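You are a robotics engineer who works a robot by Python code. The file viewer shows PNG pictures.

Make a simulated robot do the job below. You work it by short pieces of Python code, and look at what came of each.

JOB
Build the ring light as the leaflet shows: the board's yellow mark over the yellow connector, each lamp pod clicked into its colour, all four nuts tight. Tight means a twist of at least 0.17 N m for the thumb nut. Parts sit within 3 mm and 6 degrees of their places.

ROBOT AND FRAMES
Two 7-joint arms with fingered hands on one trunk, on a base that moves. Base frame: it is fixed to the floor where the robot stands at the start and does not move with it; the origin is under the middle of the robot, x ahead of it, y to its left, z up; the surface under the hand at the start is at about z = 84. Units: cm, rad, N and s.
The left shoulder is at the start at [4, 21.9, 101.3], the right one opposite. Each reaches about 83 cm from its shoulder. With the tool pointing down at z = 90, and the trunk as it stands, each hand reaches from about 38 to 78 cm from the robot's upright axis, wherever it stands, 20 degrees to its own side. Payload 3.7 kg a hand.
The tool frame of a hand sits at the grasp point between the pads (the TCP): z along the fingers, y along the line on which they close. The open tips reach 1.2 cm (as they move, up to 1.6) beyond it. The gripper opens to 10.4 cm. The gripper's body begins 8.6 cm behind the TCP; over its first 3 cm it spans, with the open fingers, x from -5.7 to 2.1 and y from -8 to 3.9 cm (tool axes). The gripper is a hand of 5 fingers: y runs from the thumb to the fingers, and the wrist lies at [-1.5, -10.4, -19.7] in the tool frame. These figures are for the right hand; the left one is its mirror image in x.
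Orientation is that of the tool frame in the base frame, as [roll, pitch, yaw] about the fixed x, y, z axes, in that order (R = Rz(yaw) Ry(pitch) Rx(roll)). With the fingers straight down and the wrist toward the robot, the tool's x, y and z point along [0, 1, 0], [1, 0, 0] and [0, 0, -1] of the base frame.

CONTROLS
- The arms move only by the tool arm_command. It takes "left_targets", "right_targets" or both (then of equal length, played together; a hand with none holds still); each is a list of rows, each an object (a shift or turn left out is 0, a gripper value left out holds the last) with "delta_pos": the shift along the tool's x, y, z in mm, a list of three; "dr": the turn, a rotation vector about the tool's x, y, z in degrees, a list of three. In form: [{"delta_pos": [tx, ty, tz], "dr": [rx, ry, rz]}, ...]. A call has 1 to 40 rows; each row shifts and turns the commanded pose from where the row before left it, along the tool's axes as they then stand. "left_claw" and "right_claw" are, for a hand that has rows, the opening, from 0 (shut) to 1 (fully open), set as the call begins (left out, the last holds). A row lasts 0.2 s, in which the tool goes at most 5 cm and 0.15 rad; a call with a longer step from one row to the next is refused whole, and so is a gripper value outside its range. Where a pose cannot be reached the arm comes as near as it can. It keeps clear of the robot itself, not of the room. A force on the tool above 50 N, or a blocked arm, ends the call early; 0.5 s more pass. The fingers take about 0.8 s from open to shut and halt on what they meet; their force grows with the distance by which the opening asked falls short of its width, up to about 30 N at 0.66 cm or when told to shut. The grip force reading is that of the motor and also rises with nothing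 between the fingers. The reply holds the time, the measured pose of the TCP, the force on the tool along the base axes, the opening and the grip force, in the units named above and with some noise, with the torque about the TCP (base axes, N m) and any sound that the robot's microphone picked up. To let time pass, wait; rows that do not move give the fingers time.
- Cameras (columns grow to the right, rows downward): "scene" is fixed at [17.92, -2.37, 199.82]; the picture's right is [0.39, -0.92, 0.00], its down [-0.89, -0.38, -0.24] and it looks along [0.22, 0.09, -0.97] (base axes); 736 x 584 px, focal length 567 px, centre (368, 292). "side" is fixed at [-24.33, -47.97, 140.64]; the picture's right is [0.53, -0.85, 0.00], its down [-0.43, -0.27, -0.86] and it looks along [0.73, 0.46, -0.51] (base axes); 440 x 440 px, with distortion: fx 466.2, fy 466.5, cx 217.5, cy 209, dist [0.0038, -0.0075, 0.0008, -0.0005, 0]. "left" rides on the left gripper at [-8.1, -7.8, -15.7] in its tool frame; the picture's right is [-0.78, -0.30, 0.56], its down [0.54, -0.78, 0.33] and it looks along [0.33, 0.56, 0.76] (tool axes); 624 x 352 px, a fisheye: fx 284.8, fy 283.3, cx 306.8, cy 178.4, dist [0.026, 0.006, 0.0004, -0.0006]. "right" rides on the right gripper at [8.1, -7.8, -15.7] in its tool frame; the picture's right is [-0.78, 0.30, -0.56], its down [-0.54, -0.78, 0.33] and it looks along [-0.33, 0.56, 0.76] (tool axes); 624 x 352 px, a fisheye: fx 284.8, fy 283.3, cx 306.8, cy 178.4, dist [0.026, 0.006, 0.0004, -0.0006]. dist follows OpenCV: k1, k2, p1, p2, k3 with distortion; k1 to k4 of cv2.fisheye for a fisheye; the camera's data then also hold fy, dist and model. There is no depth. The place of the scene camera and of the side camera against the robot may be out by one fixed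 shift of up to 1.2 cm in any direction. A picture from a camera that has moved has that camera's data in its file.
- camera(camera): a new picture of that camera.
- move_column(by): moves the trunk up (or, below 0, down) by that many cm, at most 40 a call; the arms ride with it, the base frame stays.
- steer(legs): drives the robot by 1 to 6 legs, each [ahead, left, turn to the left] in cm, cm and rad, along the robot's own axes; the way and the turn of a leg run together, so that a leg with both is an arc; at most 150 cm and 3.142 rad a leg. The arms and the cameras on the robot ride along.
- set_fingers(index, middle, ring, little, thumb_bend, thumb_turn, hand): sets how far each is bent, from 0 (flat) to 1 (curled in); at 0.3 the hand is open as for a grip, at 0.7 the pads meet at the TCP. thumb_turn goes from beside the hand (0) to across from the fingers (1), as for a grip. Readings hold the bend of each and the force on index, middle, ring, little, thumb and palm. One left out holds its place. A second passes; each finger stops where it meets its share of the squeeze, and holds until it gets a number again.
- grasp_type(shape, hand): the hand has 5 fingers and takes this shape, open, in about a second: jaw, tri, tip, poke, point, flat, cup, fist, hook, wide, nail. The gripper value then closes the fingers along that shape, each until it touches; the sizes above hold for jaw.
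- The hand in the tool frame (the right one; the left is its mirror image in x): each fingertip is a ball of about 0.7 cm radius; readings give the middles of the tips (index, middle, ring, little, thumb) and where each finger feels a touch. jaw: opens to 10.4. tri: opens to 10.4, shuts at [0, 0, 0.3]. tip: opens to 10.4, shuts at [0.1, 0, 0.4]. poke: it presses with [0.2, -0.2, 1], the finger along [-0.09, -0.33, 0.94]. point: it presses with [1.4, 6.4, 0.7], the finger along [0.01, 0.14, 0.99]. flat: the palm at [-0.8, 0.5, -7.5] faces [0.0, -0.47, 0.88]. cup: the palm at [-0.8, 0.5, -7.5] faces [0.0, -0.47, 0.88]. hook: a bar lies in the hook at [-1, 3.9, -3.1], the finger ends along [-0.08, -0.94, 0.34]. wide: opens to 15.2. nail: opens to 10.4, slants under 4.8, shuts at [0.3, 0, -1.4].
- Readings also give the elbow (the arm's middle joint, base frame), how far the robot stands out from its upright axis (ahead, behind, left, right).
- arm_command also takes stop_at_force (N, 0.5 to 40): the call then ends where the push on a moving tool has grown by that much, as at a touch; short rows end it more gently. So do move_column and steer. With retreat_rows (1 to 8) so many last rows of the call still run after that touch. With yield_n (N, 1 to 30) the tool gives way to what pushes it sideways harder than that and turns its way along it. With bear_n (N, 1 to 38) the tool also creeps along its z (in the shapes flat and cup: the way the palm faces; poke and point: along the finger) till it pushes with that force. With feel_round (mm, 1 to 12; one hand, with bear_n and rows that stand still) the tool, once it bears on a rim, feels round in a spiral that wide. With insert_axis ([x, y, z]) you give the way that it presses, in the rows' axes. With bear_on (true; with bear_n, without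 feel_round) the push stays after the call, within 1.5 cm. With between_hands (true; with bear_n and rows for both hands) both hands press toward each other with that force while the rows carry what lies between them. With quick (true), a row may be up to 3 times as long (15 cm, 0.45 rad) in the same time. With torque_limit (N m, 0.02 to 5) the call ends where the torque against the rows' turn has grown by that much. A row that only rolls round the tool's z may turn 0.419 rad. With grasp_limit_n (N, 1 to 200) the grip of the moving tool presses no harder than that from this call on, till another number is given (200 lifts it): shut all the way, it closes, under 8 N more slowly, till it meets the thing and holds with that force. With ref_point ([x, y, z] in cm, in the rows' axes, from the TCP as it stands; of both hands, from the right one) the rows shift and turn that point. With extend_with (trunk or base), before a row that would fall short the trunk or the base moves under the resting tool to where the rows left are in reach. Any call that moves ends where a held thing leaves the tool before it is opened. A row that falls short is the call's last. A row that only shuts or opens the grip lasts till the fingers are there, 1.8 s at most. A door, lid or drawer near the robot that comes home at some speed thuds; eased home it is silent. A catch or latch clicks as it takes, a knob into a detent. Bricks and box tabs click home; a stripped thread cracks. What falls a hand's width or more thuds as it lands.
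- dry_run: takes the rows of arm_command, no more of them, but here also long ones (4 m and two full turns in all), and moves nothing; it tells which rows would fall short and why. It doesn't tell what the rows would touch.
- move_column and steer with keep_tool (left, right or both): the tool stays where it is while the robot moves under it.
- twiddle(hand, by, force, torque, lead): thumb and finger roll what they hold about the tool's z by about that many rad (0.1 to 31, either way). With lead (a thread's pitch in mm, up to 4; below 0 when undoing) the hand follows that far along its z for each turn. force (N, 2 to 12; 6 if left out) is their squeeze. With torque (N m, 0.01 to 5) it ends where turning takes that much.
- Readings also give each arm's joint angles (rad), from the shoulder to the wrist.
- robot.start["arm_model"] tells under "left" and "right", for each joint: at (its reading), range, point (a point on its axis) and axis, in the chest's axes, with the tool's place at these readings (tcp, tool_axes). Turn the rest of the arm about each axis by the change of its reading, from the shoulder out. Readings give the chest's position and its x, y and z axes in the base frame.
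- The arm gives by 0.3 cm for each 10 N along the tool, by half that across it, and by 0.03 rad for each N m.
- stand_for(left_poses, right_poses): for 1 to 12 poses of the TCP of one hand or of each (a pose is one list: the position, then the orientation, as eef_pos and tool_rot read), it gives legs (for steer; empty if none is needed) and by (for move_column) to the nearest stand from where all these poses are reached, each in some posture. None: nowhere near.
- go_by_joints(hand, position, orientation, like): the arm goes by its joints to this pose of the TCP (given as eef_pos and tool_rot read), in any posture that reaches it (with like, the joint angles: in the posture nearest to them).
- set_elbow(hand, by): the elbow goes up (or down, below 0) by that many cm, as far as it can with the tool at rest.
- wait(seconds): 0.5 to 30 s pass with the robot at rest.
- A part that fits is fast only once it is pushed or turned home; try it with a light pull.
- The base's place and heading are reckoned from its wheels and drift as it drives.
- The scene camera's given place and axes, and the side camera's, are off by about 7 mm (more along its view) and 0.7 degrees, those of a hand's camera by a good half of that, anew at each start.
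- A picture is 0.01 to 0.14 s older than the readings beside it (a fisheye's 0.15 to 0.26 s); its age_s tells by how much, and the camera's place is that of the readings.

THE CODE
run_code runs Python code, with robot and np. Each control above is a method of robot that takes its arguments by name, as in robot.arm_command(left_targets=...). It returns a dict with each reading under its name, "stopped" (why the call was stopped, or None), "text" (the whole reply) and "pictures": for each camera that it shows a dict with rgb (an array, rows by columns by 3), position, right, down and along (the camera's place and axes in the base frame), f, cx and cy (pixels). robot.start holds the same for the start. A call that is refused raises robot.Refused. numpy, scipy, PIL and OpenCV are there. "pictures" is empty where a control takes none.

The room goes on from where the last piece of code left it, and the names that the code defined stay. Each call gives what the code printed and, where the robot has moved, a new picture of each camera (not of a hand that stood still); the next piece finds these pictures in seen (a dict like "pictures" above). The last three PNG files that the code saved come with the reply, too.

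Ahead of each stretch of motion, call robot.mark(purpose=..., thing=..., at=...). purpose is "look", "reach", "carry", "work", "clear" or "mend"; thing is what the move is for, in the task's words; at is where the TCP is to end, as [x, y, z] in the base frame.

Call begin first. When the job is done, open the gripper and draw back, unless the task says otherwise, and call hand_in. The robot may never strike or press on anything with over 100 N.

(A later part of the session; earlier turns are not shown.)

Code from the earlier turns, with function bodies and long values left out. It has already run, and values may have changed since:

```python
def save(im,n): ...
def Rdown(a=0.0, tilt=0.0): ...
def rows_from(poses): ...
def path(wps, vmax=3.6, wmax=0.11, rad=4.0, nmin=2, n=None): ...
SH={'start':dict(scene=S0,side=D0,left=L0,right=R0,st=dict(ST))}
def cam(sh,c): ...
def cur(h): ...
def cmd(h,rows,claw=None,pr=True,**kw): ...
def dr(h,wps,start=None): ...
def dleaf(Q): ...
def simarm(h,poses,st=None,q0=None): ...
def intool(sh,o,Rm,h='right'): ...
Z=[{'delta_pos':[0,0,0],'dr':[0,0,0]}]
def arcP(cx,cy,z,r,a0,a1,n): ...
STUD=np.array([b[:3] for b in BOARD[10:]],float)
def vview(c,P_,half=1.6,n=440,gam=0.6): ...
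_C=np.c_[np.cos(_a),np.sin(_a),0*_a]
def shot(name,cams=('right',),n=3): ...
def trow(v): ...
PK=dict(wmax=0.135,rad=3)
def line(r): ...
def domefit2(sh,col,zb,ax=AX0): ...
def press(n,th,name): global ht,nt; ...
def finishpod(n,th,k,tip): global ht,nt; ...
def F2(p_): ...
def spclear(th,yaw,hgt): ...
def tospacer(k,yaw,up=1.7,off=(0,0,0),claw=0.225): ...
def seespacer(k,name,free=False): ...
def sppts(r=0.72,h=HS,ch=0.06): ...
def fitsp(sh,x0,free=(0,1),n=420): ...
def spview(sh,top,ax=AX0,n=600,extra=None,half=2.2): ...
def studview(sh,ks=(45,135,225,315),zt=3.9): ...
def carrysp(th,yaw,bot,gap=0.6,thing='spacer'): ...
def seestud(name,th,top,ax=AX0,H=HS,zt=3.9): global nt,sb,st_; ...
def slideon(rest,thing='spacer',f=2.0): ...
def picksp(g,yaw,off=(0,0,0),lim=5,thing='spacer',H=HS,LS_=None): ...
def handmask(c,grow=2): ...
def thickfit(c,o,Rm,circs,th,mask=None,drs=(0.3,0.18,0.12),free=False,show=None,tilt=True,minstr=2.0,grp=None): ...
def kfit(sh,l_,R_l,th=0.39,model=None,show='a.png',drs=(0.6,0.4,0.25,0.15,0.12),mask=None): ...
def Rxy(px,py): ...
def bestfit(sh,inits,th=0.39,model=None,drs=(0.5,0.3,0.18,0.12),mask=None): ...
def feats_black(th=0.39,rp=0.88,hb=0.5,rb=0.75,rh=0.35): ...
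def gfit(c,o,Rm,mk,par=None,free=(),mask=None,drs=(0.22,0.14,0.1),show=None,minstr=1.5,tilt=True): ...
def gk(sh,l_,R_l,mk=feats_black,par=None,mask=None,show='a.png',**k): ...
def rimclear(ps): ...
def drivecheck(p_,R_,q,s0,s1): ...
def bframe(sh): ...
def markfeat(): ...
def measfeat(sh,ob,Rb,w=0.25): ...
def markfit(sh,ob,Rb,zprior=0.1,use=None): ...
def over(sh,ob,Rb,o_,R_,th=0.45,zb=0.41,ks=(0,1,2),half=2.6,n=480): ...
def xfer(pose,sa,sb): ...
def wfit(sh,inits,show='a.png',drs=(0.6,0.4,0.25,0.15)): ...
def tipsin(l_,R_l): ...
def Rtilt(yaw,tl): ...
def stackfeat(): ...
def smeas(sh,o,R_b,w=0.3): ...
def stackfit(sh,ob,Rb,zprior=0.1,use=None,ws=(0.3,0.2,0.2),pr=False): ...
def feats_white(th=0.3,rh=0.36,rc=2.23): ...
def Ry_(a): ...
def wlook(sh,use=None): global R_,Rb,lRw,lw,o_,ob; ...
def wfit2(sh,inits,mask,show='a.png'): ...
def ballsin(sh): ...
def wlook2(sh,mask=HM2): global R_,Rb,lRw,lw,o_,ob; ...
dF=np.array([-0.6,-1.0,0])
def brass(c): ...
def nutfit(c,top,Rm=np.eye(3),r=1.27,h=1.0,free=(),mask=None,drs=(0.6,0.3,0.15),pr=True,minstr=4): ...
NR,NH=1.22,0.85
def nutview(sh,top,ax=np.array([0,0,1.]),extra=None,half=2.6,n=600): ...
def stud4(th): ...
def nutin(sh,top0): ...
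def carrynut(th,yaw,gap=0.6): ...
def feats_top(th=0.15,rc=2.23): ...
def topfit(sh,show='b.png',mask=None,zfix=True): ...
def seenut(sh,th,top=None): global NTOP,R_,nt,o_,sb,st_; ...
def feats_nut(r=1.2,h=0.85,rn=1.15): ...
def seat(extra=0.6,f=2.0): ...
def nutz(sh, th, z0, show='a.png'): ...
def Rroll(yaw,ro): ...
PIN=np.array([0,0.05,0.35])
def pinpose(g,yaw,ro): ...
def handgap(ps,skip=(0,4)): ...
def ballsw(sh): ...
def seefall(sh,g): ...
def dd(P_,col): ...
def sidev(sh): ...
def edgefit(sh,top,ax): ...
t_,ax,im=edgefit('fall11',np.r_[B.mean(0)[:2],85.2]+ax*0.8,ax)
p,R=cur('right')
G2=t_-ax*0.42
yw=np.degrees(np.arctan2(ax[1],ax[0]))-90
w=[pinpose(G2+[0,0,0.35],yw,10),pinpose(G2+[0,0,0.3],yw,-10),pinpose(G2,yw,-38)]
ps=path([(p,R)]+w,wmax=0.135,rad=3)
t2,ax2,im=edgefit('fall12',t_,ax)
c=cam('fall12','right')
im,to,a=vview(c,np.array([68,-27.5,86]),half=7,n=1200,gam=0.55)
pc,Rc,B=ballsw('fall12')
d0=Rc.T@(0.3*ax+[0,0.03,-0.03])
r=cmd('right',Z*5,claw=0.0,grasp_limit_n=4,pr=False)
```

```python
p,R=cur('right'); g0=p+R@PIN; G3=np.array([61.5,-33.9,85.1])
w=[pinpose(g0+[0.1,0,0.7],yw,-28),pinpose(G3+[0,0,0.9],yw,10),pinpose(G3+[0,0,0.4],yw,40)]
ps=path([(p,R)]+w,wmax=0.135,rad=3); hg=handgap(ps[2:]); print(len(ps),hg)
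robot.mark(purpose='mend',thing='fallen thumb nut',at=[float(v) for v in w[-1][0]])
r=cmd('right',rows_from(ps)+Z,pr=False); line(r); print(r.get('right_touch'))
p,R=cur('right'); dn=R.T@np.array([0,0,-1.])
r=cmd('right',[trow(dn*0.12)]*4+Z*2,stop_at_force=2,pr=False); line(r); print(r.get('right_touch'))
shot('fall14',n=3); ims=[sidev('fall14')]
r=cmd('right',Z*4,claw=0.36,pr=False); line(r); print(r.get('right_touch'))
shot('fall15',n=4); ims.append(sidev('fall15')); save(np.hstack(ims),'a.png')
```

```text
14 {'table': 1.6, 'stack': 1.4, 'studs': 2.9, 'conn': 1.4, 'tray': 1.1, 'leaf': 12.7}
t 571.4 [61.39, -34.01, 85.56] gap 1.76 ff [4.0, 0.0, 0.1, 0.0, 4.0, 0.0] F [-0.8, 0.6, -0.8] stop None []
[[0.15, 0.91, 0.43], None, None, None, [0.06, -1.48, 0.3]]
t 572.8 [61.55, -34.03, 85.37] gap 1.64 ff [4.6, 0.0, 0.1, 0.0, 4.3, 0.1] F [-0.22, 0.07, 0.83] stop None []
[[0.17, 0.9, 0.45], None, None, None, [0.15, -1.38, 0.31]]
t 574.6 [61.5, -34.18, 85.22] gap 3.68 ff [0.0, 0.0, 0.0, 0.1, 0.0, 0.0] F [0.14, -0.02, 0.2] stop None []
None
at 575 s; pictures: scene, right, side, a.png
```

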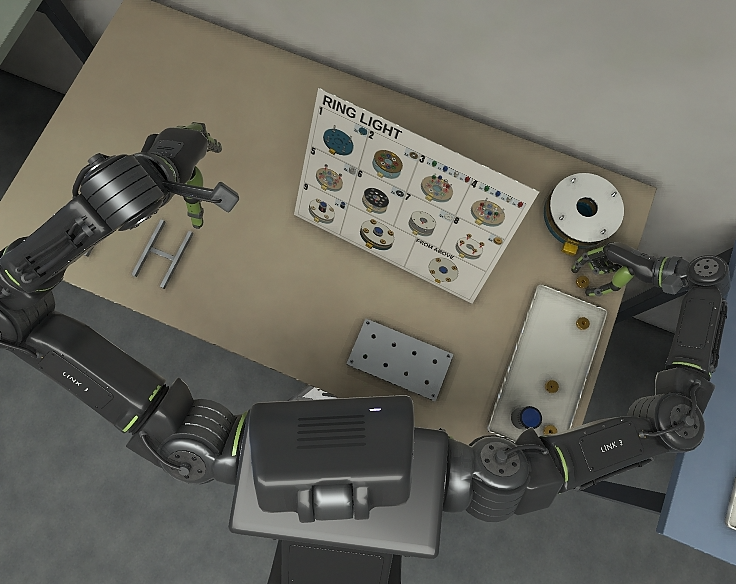

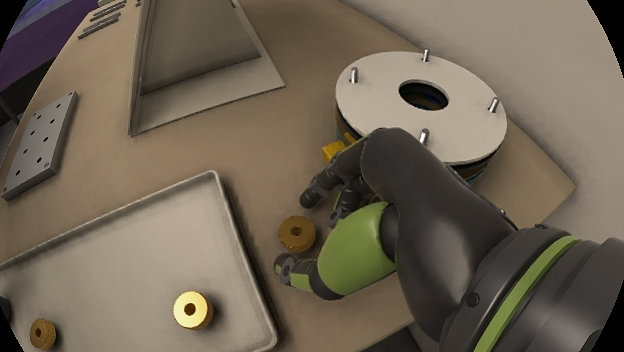

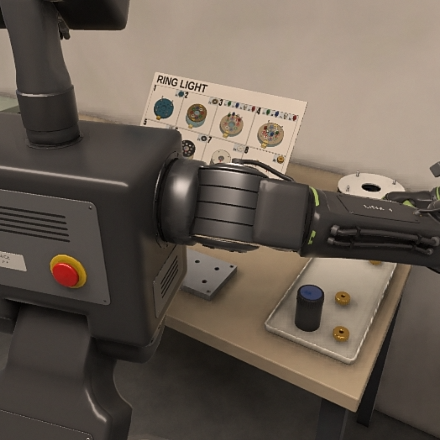

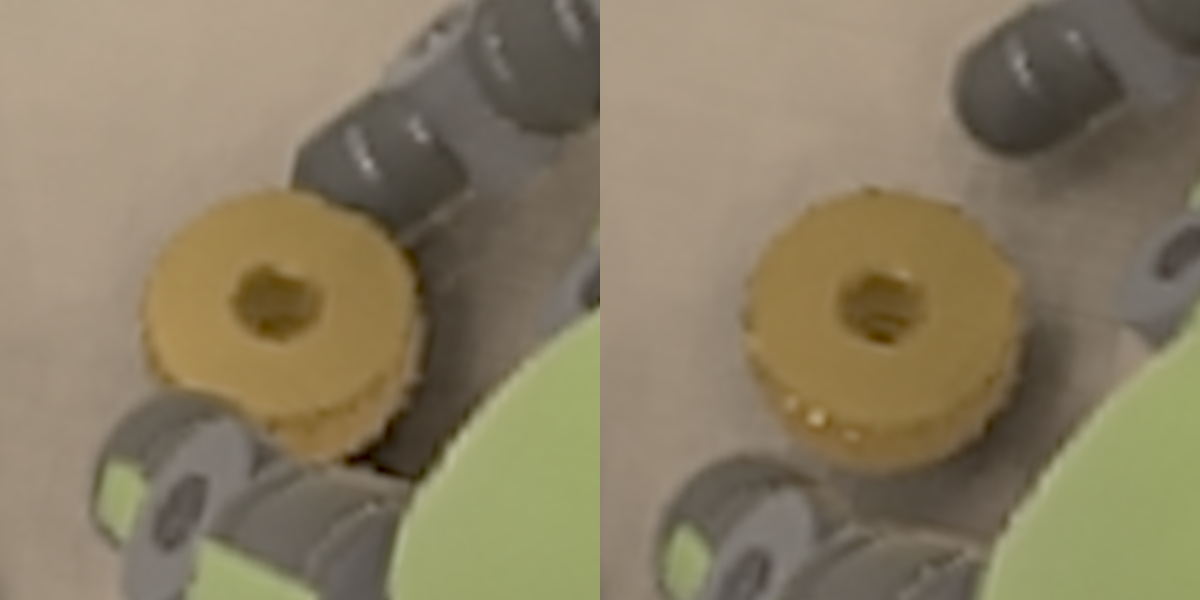

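```python
q0=np.array(SH['nA4']['st']['right_joint angles'])
for th in (135,225,45,315):
    g=stud4(th)+[0,0,4.9]; out={}
    for rng in (range(50,181,10),range(50,-91,-10)):
        ps=[(g,Rdown(y)) for y in rng]; sim=simarm('right',ps,q0=q0)
        for y,s,pp_ in zip(rng,sim,ps):
            out[y]=(round(float(s[1]),1),round(float(s[2]),2),handgap([pp_])['leaf'],round(float(dleaf(np.linspace(s[3][3],s[3][5],8)-dF).min()-6.5),1))
    print(th,[(y,)+out[y][1:] for y in sorted(out) if out[y][0]<0.05 and min(out[y][2:])>0.5])
```

```text
135 [(-20, 0.72, 0.6, 1.8), (20, 0.76, 2.2, 8.5), (30, 0.8, 4.2, 10.0), (40, 0.84, 6.1, 11.3), (50, 0.89, 8.0, 12.4), (60, 0.86, 9.9, 13.4), (70, 0.76, 11.7, 14.3), (80, 0.7, 11.7, 15.0), (90, 0.59, 11.4, 15.1), (100, 0.44, 11.2, 14.5), (110, 0.29, 11.1, 13.1), (120, 0.1, 11.1, 9.8)]
225 [(-90, 0.15, 3.6, 3.6), (-80, 0.22, 3.1, 3.0), (-70, 0.3, 3.2, 3.2), (-60, 0.38, 3.9, 3.9), (-50, 0.48, 5.2, 5.1), (-40, 0.59, 6.7, 6.7), (-30, 0.7, 6.5, 8.4), (-20, 0.77, 6.2, 10.3), (-10, 0.78, 6.7, 12.1), (0, 0.78, 7.7, 13.9), (10, 0.8, 9.2, 15.6), (20, 0.82, 10.9, 17.2), (30, 0.86, 12.8, 18.7), (40, 0.9, 14.7, 20.0), (50, 0.86, 16.7, 21.2), (60, 0.76, 18.6, 22.2), (70, 0.69, 18.3, 22.7), (80, 0.57, 18.1, 22.6), (90, 0.41, 18.0, 21.5), (100, 0.23, 17.8, 18.8)]
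45 [(-40, 0.51, 1.6, 0.8), (-30, 0.51, 2.0, 1.9), (-20, 0.52, 2.9, 2.9), (-10, 0.54, 4.3, 4.3), (0, 0.58, 5.7, 6.0), (10, 0.63, 5.0, 7.7), (20, 0.7, 5.0, 9.6), (30, 0.79, 5.8, 11.4), (40, 0.88, 7.1, 12.7), (50, 0.75, 8.8, 13.6), (60, 0.53, 10.7, 13.5)]
315 [(-80, 0.48, 8.9, 4.8), (-70, 0.5, 8.0, 5.7), (-60, 0.5, 7.5, 6.5), (-50, 0.5, 7.6, 7.2), (-40, 0.5, 8.3, 8.2), (-30, 0.51, 9.4, 9.3), (-20, 0.53, 10.8, 10.8), (-10, 0.56, 10.7, 12.4), (0, 0.61, 10.6, 14.2), (10, 0.68, 11.0, 16.1), (20, 0.77, 12.1, 17.8), (30, 0.84, 13.5, 19.1), (40, 0.68, 15.2, 19.7), (50, 0.42, 17.0, 19.0)]
at 575 s; pictures: none, as the robot has not moved
```

```python
c=cam('fall15','right'); pc,Rc,B=ballsw('fall15')
nH,_,_,_=nutfit(c,np.r_[B.mean(0)[:2],85.25]+[-0.2,-0.2,0],r=NR,h=NH,drs=(0.6,0.3,0.15))
p,R=cur('right'); Rt=Rdown(55); pt=np.r_[nH[:2],85.48]-Rt@[0.03,0.03,0]
w=[pinpose(np.r_[nH[:2],85.3],51,20),(pt,Rt)]; ps=path([(p,R)]+w,wmax=0.135,rad=3); print(len(ps),handgap(ps[1:]))
robot.mark(purpose='reach',thing='thumb nut',at=[float(v) for v in pt])
r=cmd('right',rows_from(ps)+Z*2,pr=False); line(r); print(r.get('right_touch'),r['right_fingertips'])
shot('nH1',n=4); nH,_,_,_=nutfit(cam('nH1','right'),np.r_[nH[:2],85.32],r=NR,h=NH); l_=intool('nH1',nH,np.eye(3))[0]; print(l_); save(nutview('nH1',l_),'a.png')
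```

```text
nut [ 61.29  -34.049  85.25 ] r 1.220 h 0.85 med 0.029 48
9 {'table': 1.2, 'stack': 1.6, 'studs': 2.9, 'conn': 1.4, 'tray': 1.5, 'leaf': 16.6}
t 576.7 [61.34, -33.9, 85.43] gap 3.68 ff [0.0, 0.0, 0.0, 0.1, 0.0, 0.0] F [0.14, -0.39, 0.13] stop None []
None [[-0.02, 2.62, 0.51], [-0.83, -0.29, -4.65], [-2.5, -0.84, -5.57], [-3.73, -0.84, -6.2], [0.0, -2.69, 0.23]]
nut [ 61.189 -34.124  85.32 ] r 1.220 h 0.85 med 0.013 48
[ 0.026 -0.268  0.099]
at 577 s; pictures: scene, right, side, a.png
```

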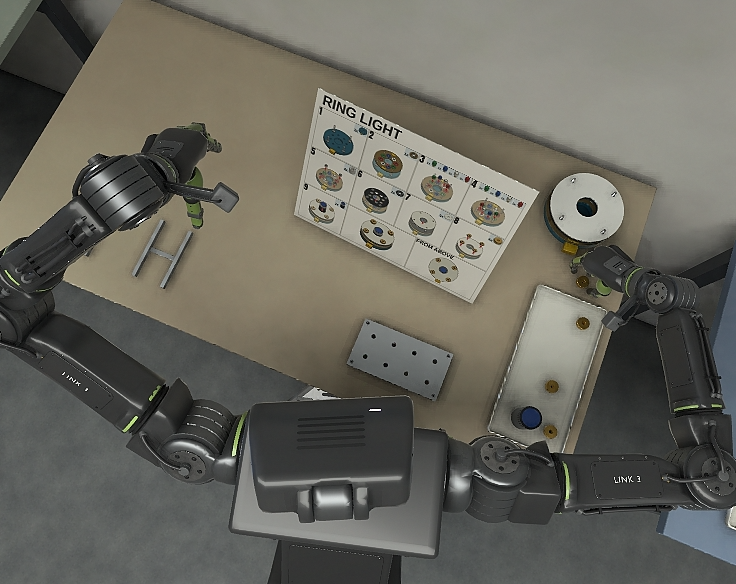

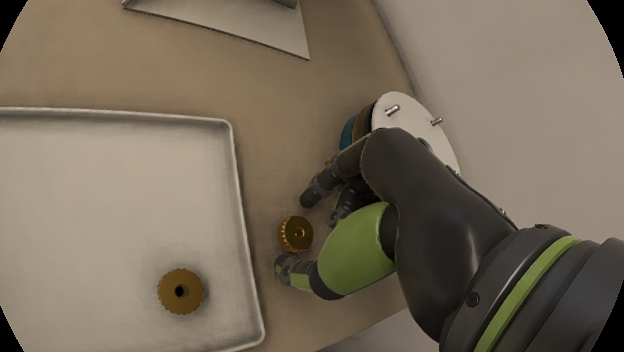

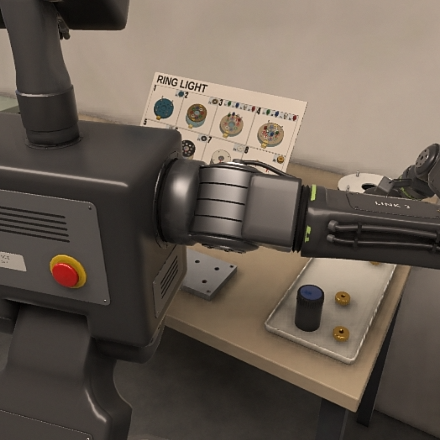

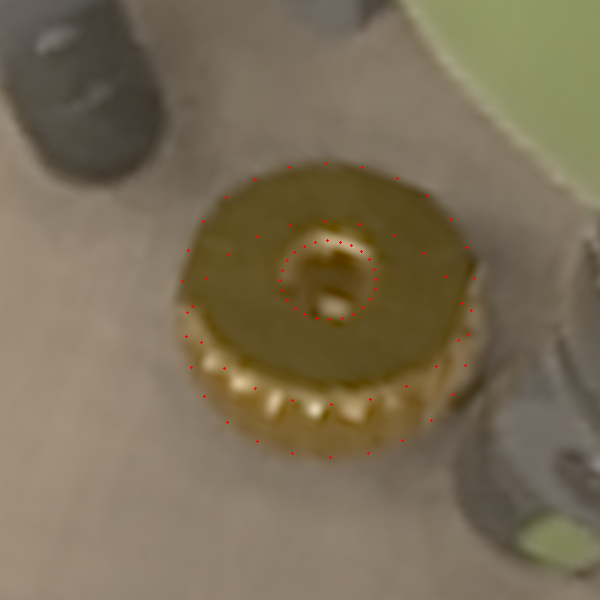

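```python
def pinch(l_,lim=5,zt=-0.03):
    d=l_-np.array([0.02,0.0,zt]); r=cmd('right',[trow(d*0.6),trow(d*0.4)],pr=False) if np.linalg.norm(d[:2])>0.15 else None
    r=cmd('right',([] if r else [trow(d)])+Z*5,claw=0.0,grasp_limit_n=lim,pr=False); line(r); print(r['right_fingertips'],r.get('right_touch'))
    ff=r['right_finger forces']; assert ff[0]>2 and ff[4]>2 and r['right_finger_gap']>1.5
pinch(l_)
NTOP=np.array([0.02,0.05,0.0]); NL=1.3
def carrynut(th,yaw,gap=0.55,w0=None):
    Rt=Rdown(yaw); pt=stud4(th)+[0,0,3.95+gap]-Rt@(NTOP+[0,0,NL]); p,R=cur('right'); a0=np.degrees(np.arctan2(R[1,1],R[0,1]))%360
    w=(w0 or [(p+[0,0,4],R),(np.r_[0.6*p[:2]+0.4*pt[:2],94.2],Rdown(0.5*(a0+yaw)))])+[(pt+[0,0,2.2],Rt),(pt,Rt)]
    ps=path([(p,R)]+w,**PK); hg=handgap(ps[1:]); t=dr('right',w); print(len(ps),hg,t)
    assert hg['leaf']>2.5 and hg['stack']>0.5 and t.startswith('every')
    robot.mark(purpose='carry',thing='thumb nut',at=[float(v) for v in pt])
    r=cmd('right',rows_from(ps)+Z*2,pr=False); line(r); print(r.get('right_touch'),r["right joints allow a turn about the tool's z of"] if "right joints allow a turn about the tool's z of" in r else None)
carrynut(225,85); seenut('nH2',225)
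```

```text
t 579.5 [61.15, -34.24, 85.49] gap 1.9 ff [5.0, 0.0, 0.0, 0.0, 4.9, 0.0] F [0.2, 0.1, 0.23] stop None []
[[-0.01, 1.6, 0.36], [-0.75, -0.29, -5.72], [-2.52, -0.61, -6.3], [-3.62, -0.7, -6.83], [0.0, -1.9, 0.3]] [[0.05, 1.14, 0.39], None, None, None, [-0.03, -1.36, 0.34]]
9 {'table': 2.3, 'stack': 2.1, 'studs': 1.9, 'conn': 2.6, 'tray': 1.6, 'leaf': 15.7} every row is in reach
t 581.7 [71.32, -33.78, 91.76] gap 1.9 ff [4.9, 0.0, 0.0, 0.0, 4.7, 0.1] F [0.06, -0.19, -0.72] stop None []
[[0.05, 1.11, 0.42], None, None, None, [-0.04, -1.35, 0.33]] [3.84, -0.175]
top [ 75.599 -29.255  88.758] yaw 1.31 [0. 0. 1.] 0.019 75 88
nut top [ 0.065 -0.123  0.   ] stud tip [ 0.127 -0.122  1.616] [-0.001 -0.003 -1.   ] miss [ 0.063 -0.    -0.   ] height 0.32
at 582 s; pictures: scene, right, side, b.png, a.png
```

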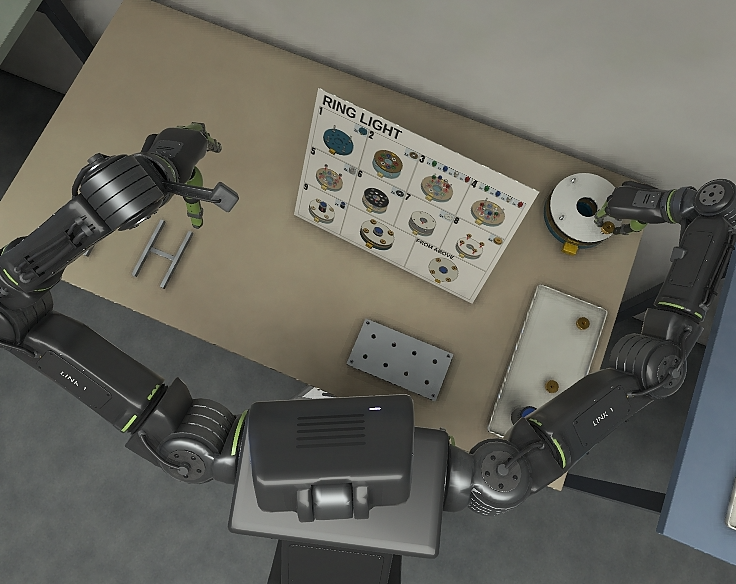

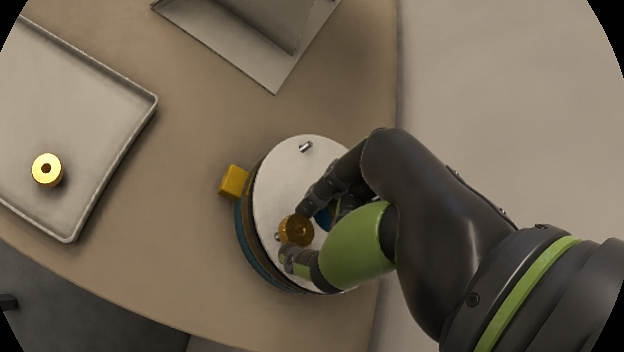

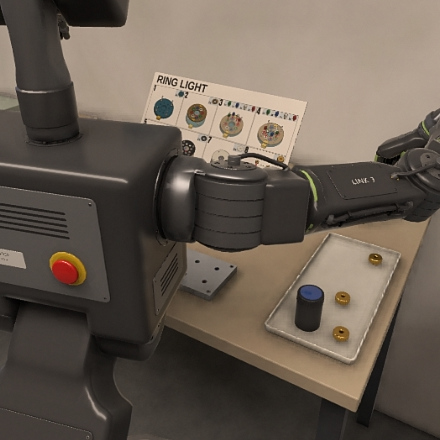

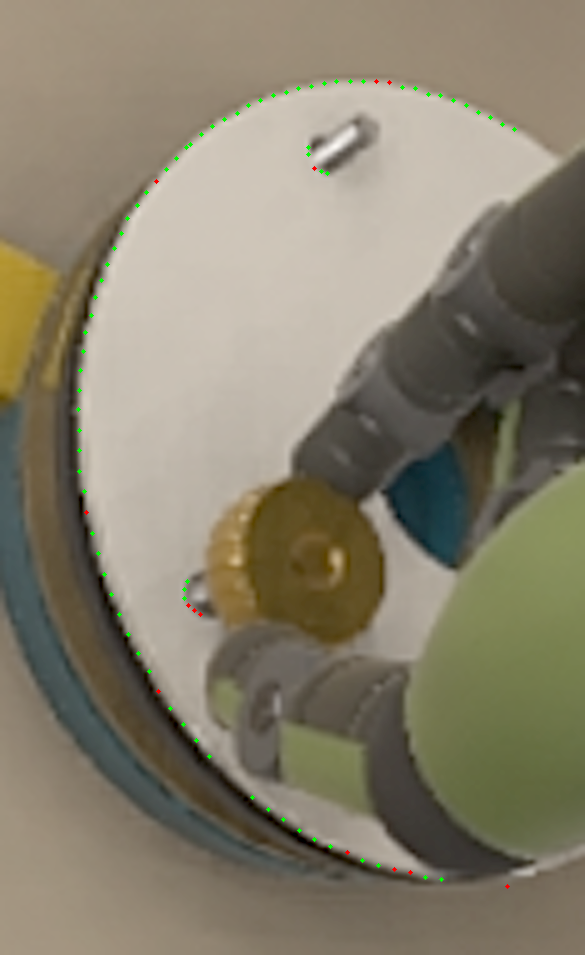

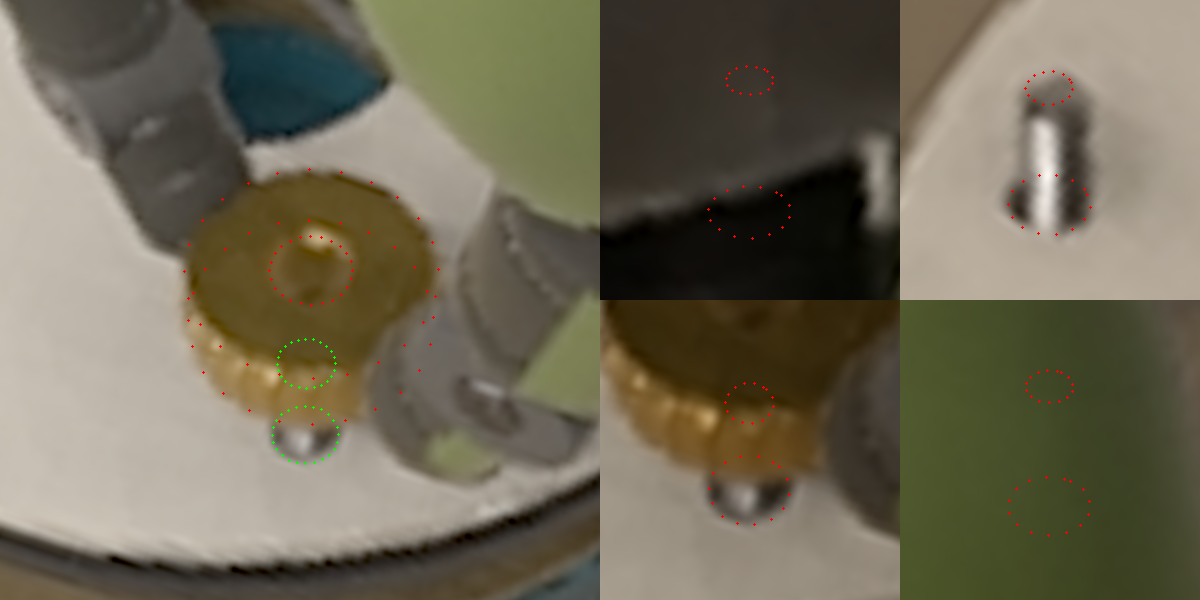

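```python
r=seat(extra=0.65,f=2.2); seenut('nH3',225)
def turnrows(deg,n): return [{'delta_pos':[0,0,0],'dr':[0,0,float(deg/n)]}]*n
print(robot.dry_run(right_targets=turnrows(145,14))['text'][:400])
```

```text
t 583.9 [71.18, -33.67, 90.96] gap 1.9 ff [4.9, 0.1, 0.0, 0.0, 4.9, 0.0] F [0.4, -0.7, -0.3] stop None []
[[0.07, 1.07, 0.47], None, None, None, [-0.04, -1.3, 0.3]] [-0.01, -0.01, -0.03] on by 0.48
top [ 75.429 -29.358  88.8  ] yaw 1.19 [0. 0. 1.] 0.019 73 87
nut top [ 0.056 -0.141  0.001] stud tip [ 0.104 -0.153  0.667] [-0.002 -0.002 -1.   ] miss [ 0.049 -0.01  -0.   ] height -0.63
every row is in reach
right fingertips at the last pose, as now bent (base frame): [[72.0, -35.1, 90.5], [70.3, -33.9, 96.6], [68.7, -34.5, 97.2], [67.7, -35.1, 97.8], [70.2, -32.1, 90.6]]
at 584 s; pictures: scene, right, side, b.png, a.png
```

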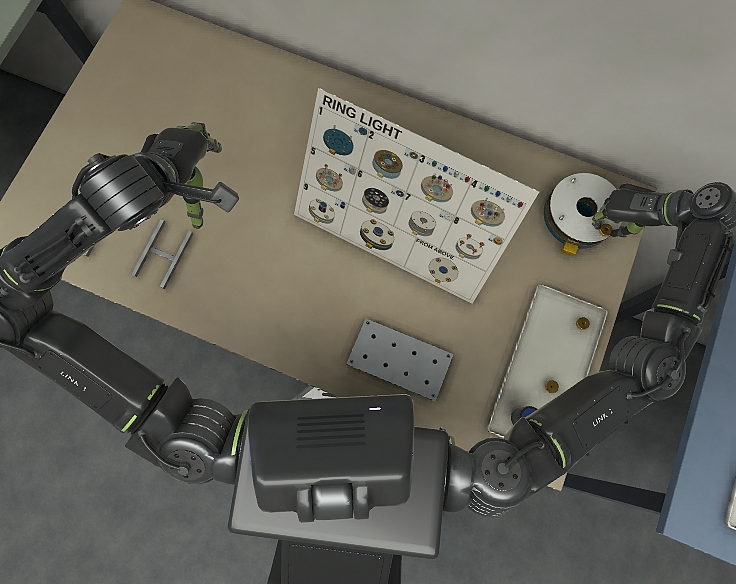

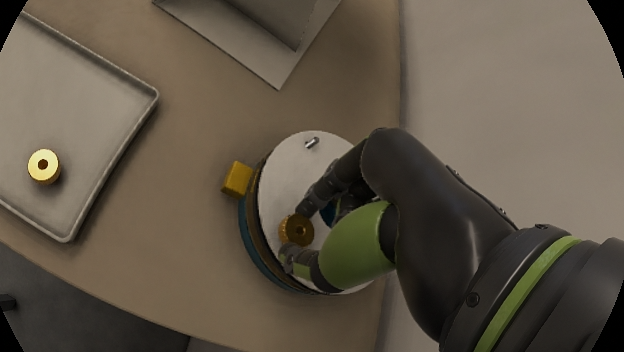

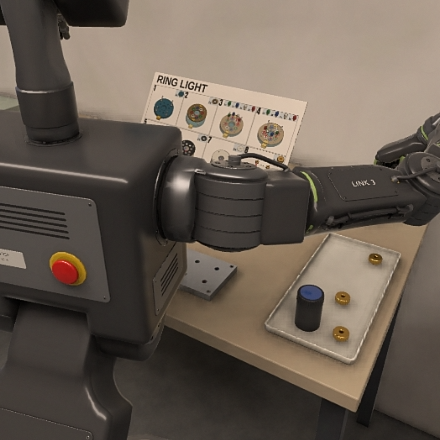

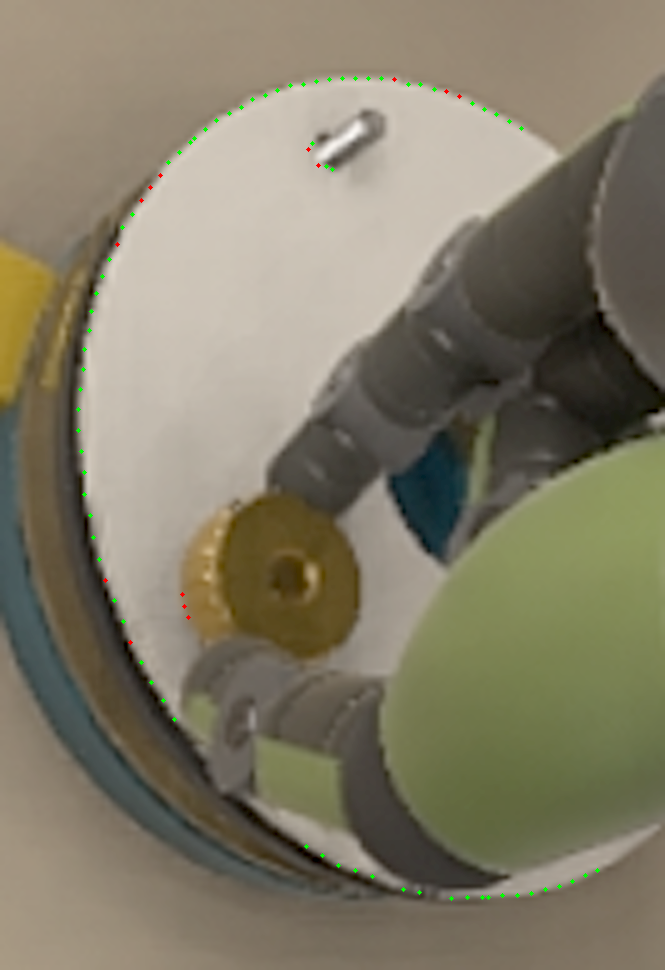

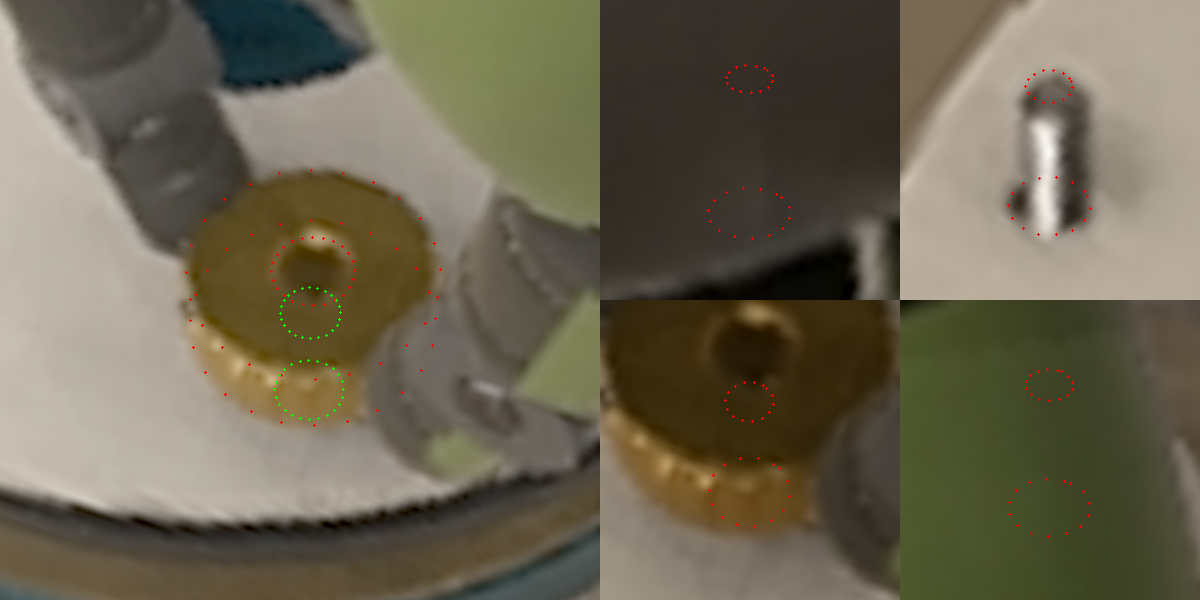

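```python
robot.mark(purpose='work',thing='thumb nut',at=[71.18,-33.67,90.3])
r=cmd('right',[trow([0.01,0,0.1])]*5+Z*3,stop_at_force=2.5,pr=False); line(r); print(r.get('right_touch'),r['right_ft_torque'])
seenut('nH4',225)
```

```text
t 585.3 [71.08, -33.67, 90.63] gap 1.86 ff [5.0, 0.0, 0.0, 0.1, 4.8, 0.0] F [1.4, -0.9, -0.8] stop stopped in row 4 (right hand): the force on the tool changed by as much as was asked; the commanded pose now lies on the row's line, as far along as the tool got []
[[0.09, 1.03, 0.34], None, None, None, [0.03, -1.3, 0.28]] [0.03, -0.01, -0.03]
top [ 75.496 -29.364  88.73 ] yaw 1.23 [0. 0. 1.] 0.017 68 82
nut top [ 0.029 -0.132  0.001] stud tip [ 0.093 -0.165  0.373] [ 0.001 -0.003 -1.   ] miss [ 0.064 -0.03   0.   ] height -0.93
at 585 s; pictures: scene, side, b.png, a.png
```

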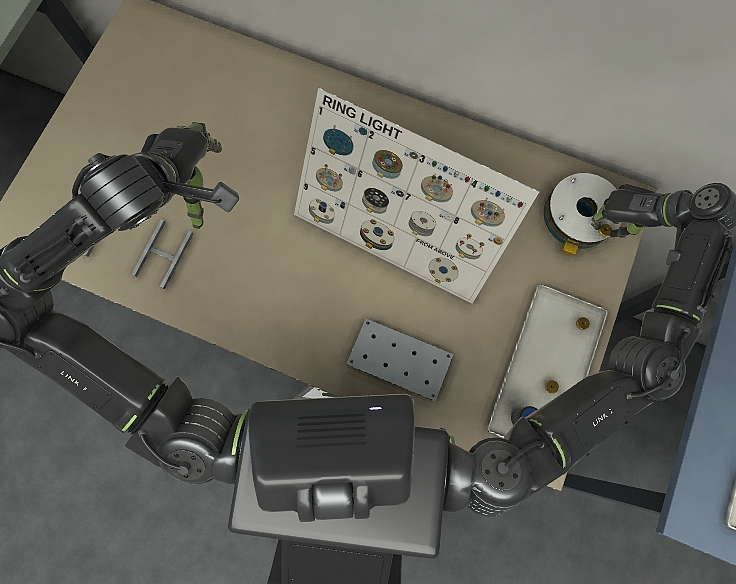

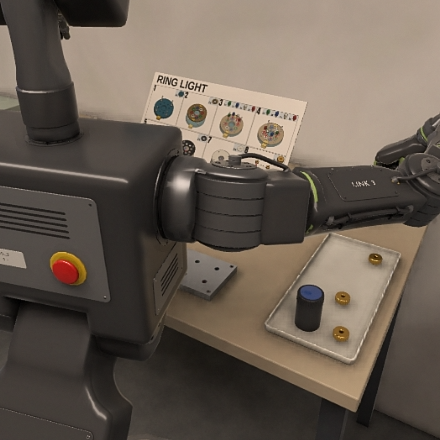

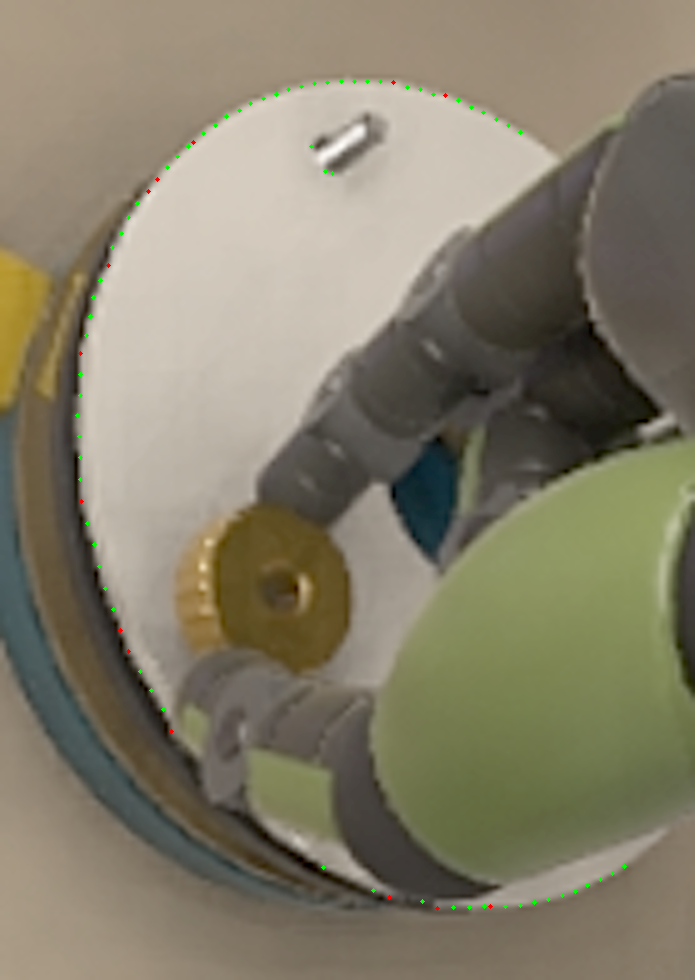

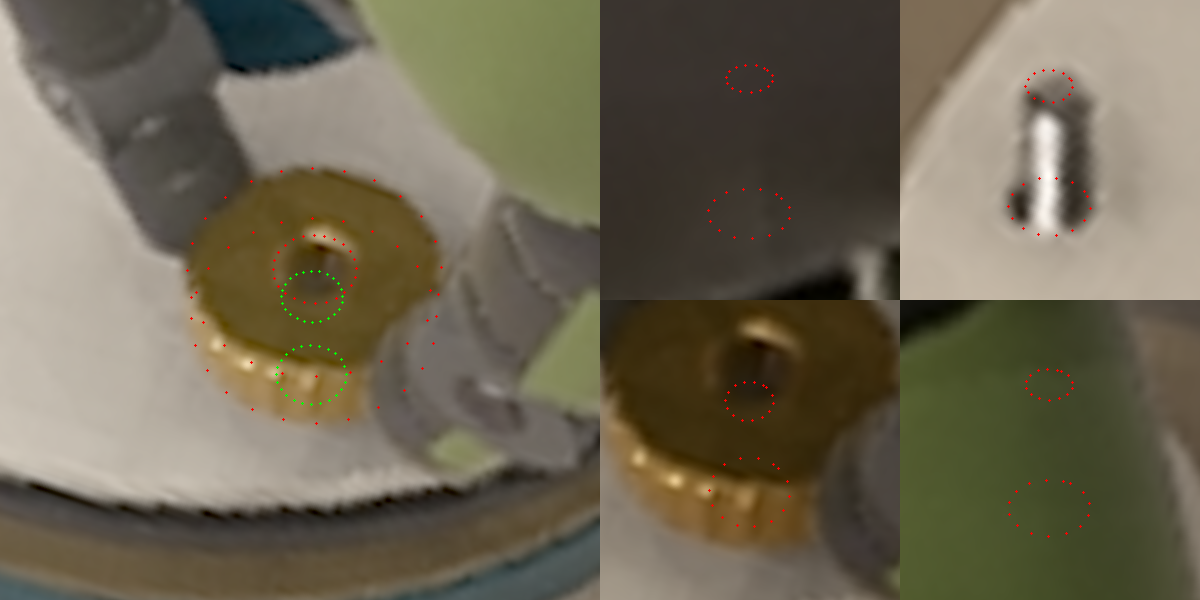

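```python
p,R=cur('right'); d=R.T@np.array([0.06,-0.035,0])
r=cmd('right',[trow(d)]+Z*5,bear_n=2,pr=False); line(r); print(r.get('right_touch'),r['right_ft_torque'])
seenut('nH5',225)
```

```text
t 586.6 [71.15, -33.64, 90.59] gap 1.88 ff [5.5, 0.0, 0.0, 0.0, 5.2, 0.0] F [0.68, 0.38, 1.86] stop None []
[[0.15, 1.09, 0.45], None, None, None, [0.0, -1.3, 0.32]] [0.04, 0.0, 0.02]
top [ 75.343 -29.382  88.871] yaw 1.32 [0. 0. 1.] 0.024 64 80
nut top [-0.006 -0.087  0.   ] stud tip [ 0.116 -0.184  0.249] [ 0.001 -0.    -1.   ] miss [ 0.121 -0.096  0.   ] height -1.05
at 587 s; pictures: scene, side, b.png, a.png
```

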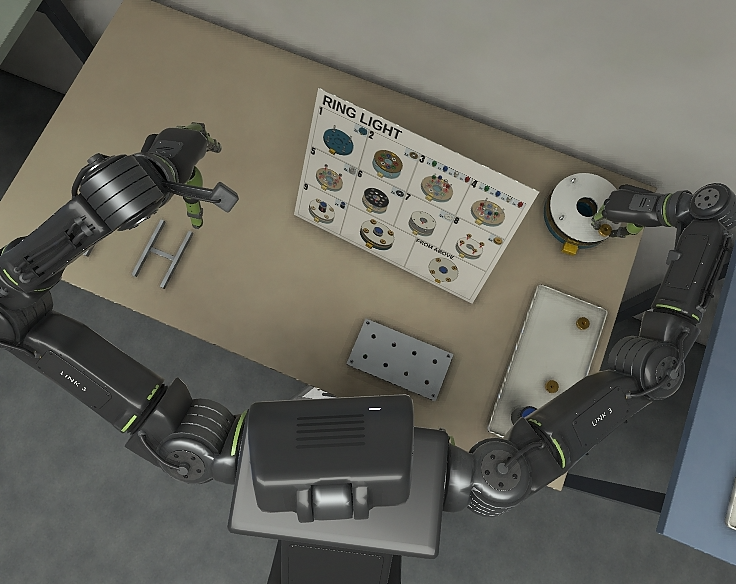

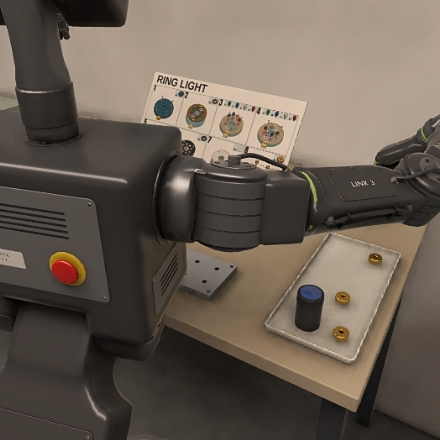

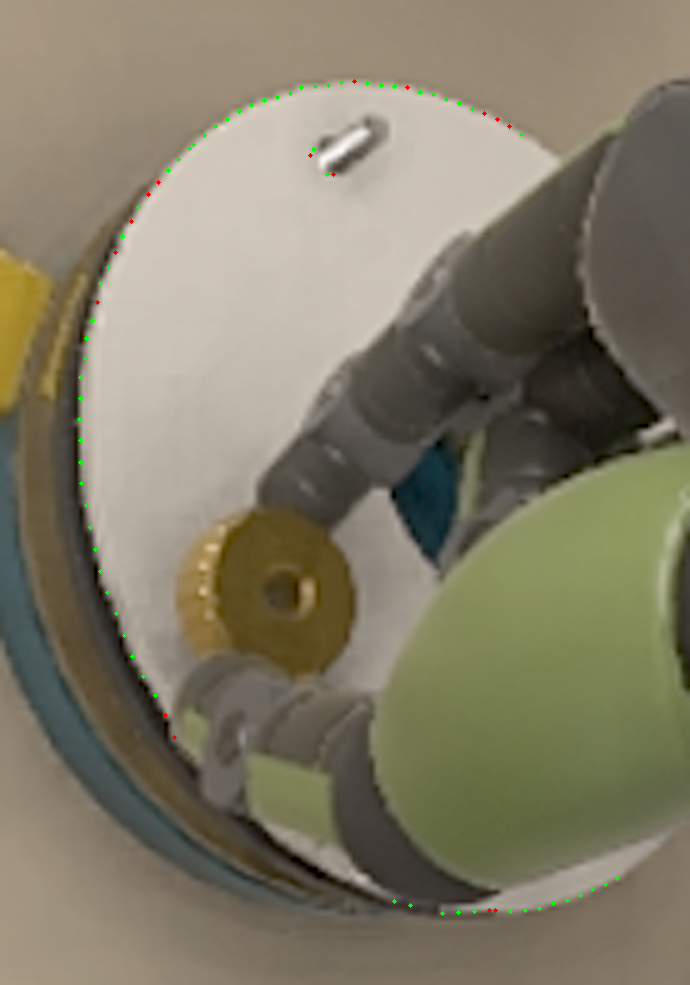

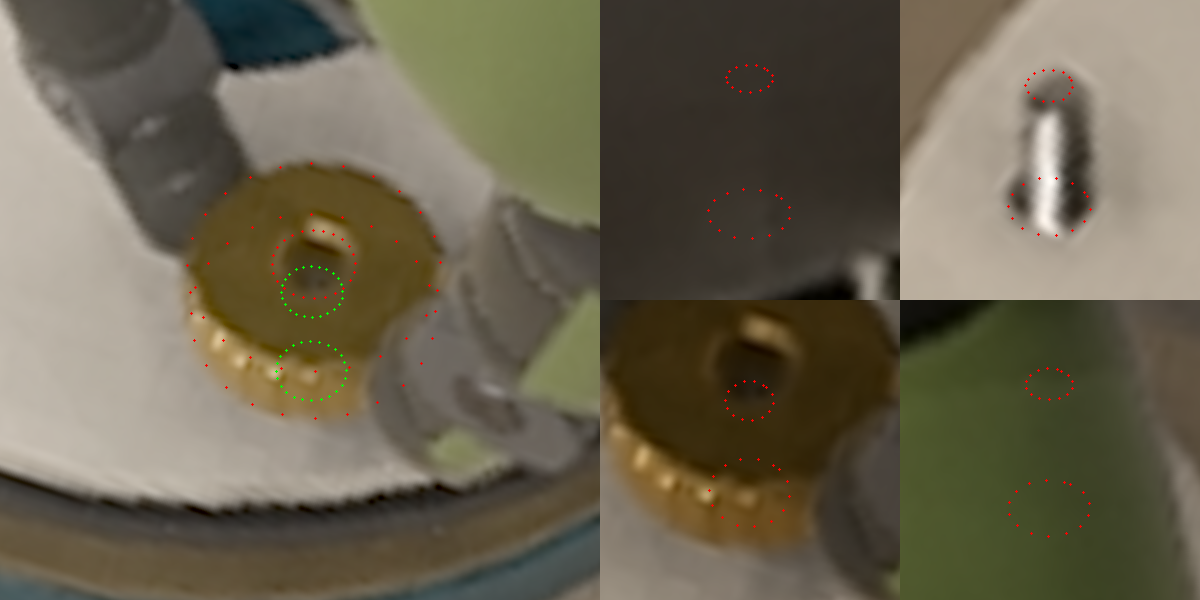

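```python
def turnrows(deg,step=13):
    n=int(np.ceil(abs(deg)/step))+1; k=np.arange(n)+0.5; w=np.minimum(1,np.minimum(k,n-k)/1.5); w=w/w.sum()*deg
    return [{'delta_pos':[0,0,0],'dr':[0,0,float(a)]} for a in w]
def yawnow(): R=cur('right')[1]; return np.degrees(np.arctan2(R[1,1],R[0,1]))
AXN=[0.08,-0.14,0.0]
try: r=cmd('right',turnrows(140)+Z*2,bear_n=2,torque_limit=0.1,ref_point=AXN,pr=False)
except robot.Refused as e: print('refused',e); r=cmd('right',turnrows(140,8)+Z*2,bear_n=2,torque_limit=0.1,ref_point=AXN,pr=False)
line(r); print(r.get('right_touch'),r['right_ft_torque'],'yaw',yawnow(),r['right_elbow'],r['text'][-150:])
seenut('nH6',225)
```

```text
t 589.7 [71.17, -34.04, 90.59] gap 1.75 ff [5.8, 0.0, 0.0, 0.0, 4.5, 0.0] F [1.38, 0.87, 2.48] stop None []
[[0.1, 1.1, 0.37], None, None, None, [0.02, -1.27, 0.34]] [0.03, -0.01, 0.01] yaw -54.87727546920786 [40.57, -43.31, 103.97] 56.9, 37.4, 54.0, 54.8]
chest position: [7.9, -3.16, 111.21]
chest axes: [[0.9658, 0.2592, -0.0016], [-0.2592, 0.9658, 0.0001], [0.0016, 0.0003, 1.0]]
top [ 75.538 -29.191  88.943] yaw 1.35 [0. 0. 1.] 0.009 184 199
nut top [ 0.179 -0.142  0.001] stud tip [ 0.141 -0.156  0.237] [ 0.003 -0.003 -1.   ] miss [-0.041 -0.01  -0.   ] height -1.06
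at 590 s; pictures: scene, right, side, b.png, a.png
```

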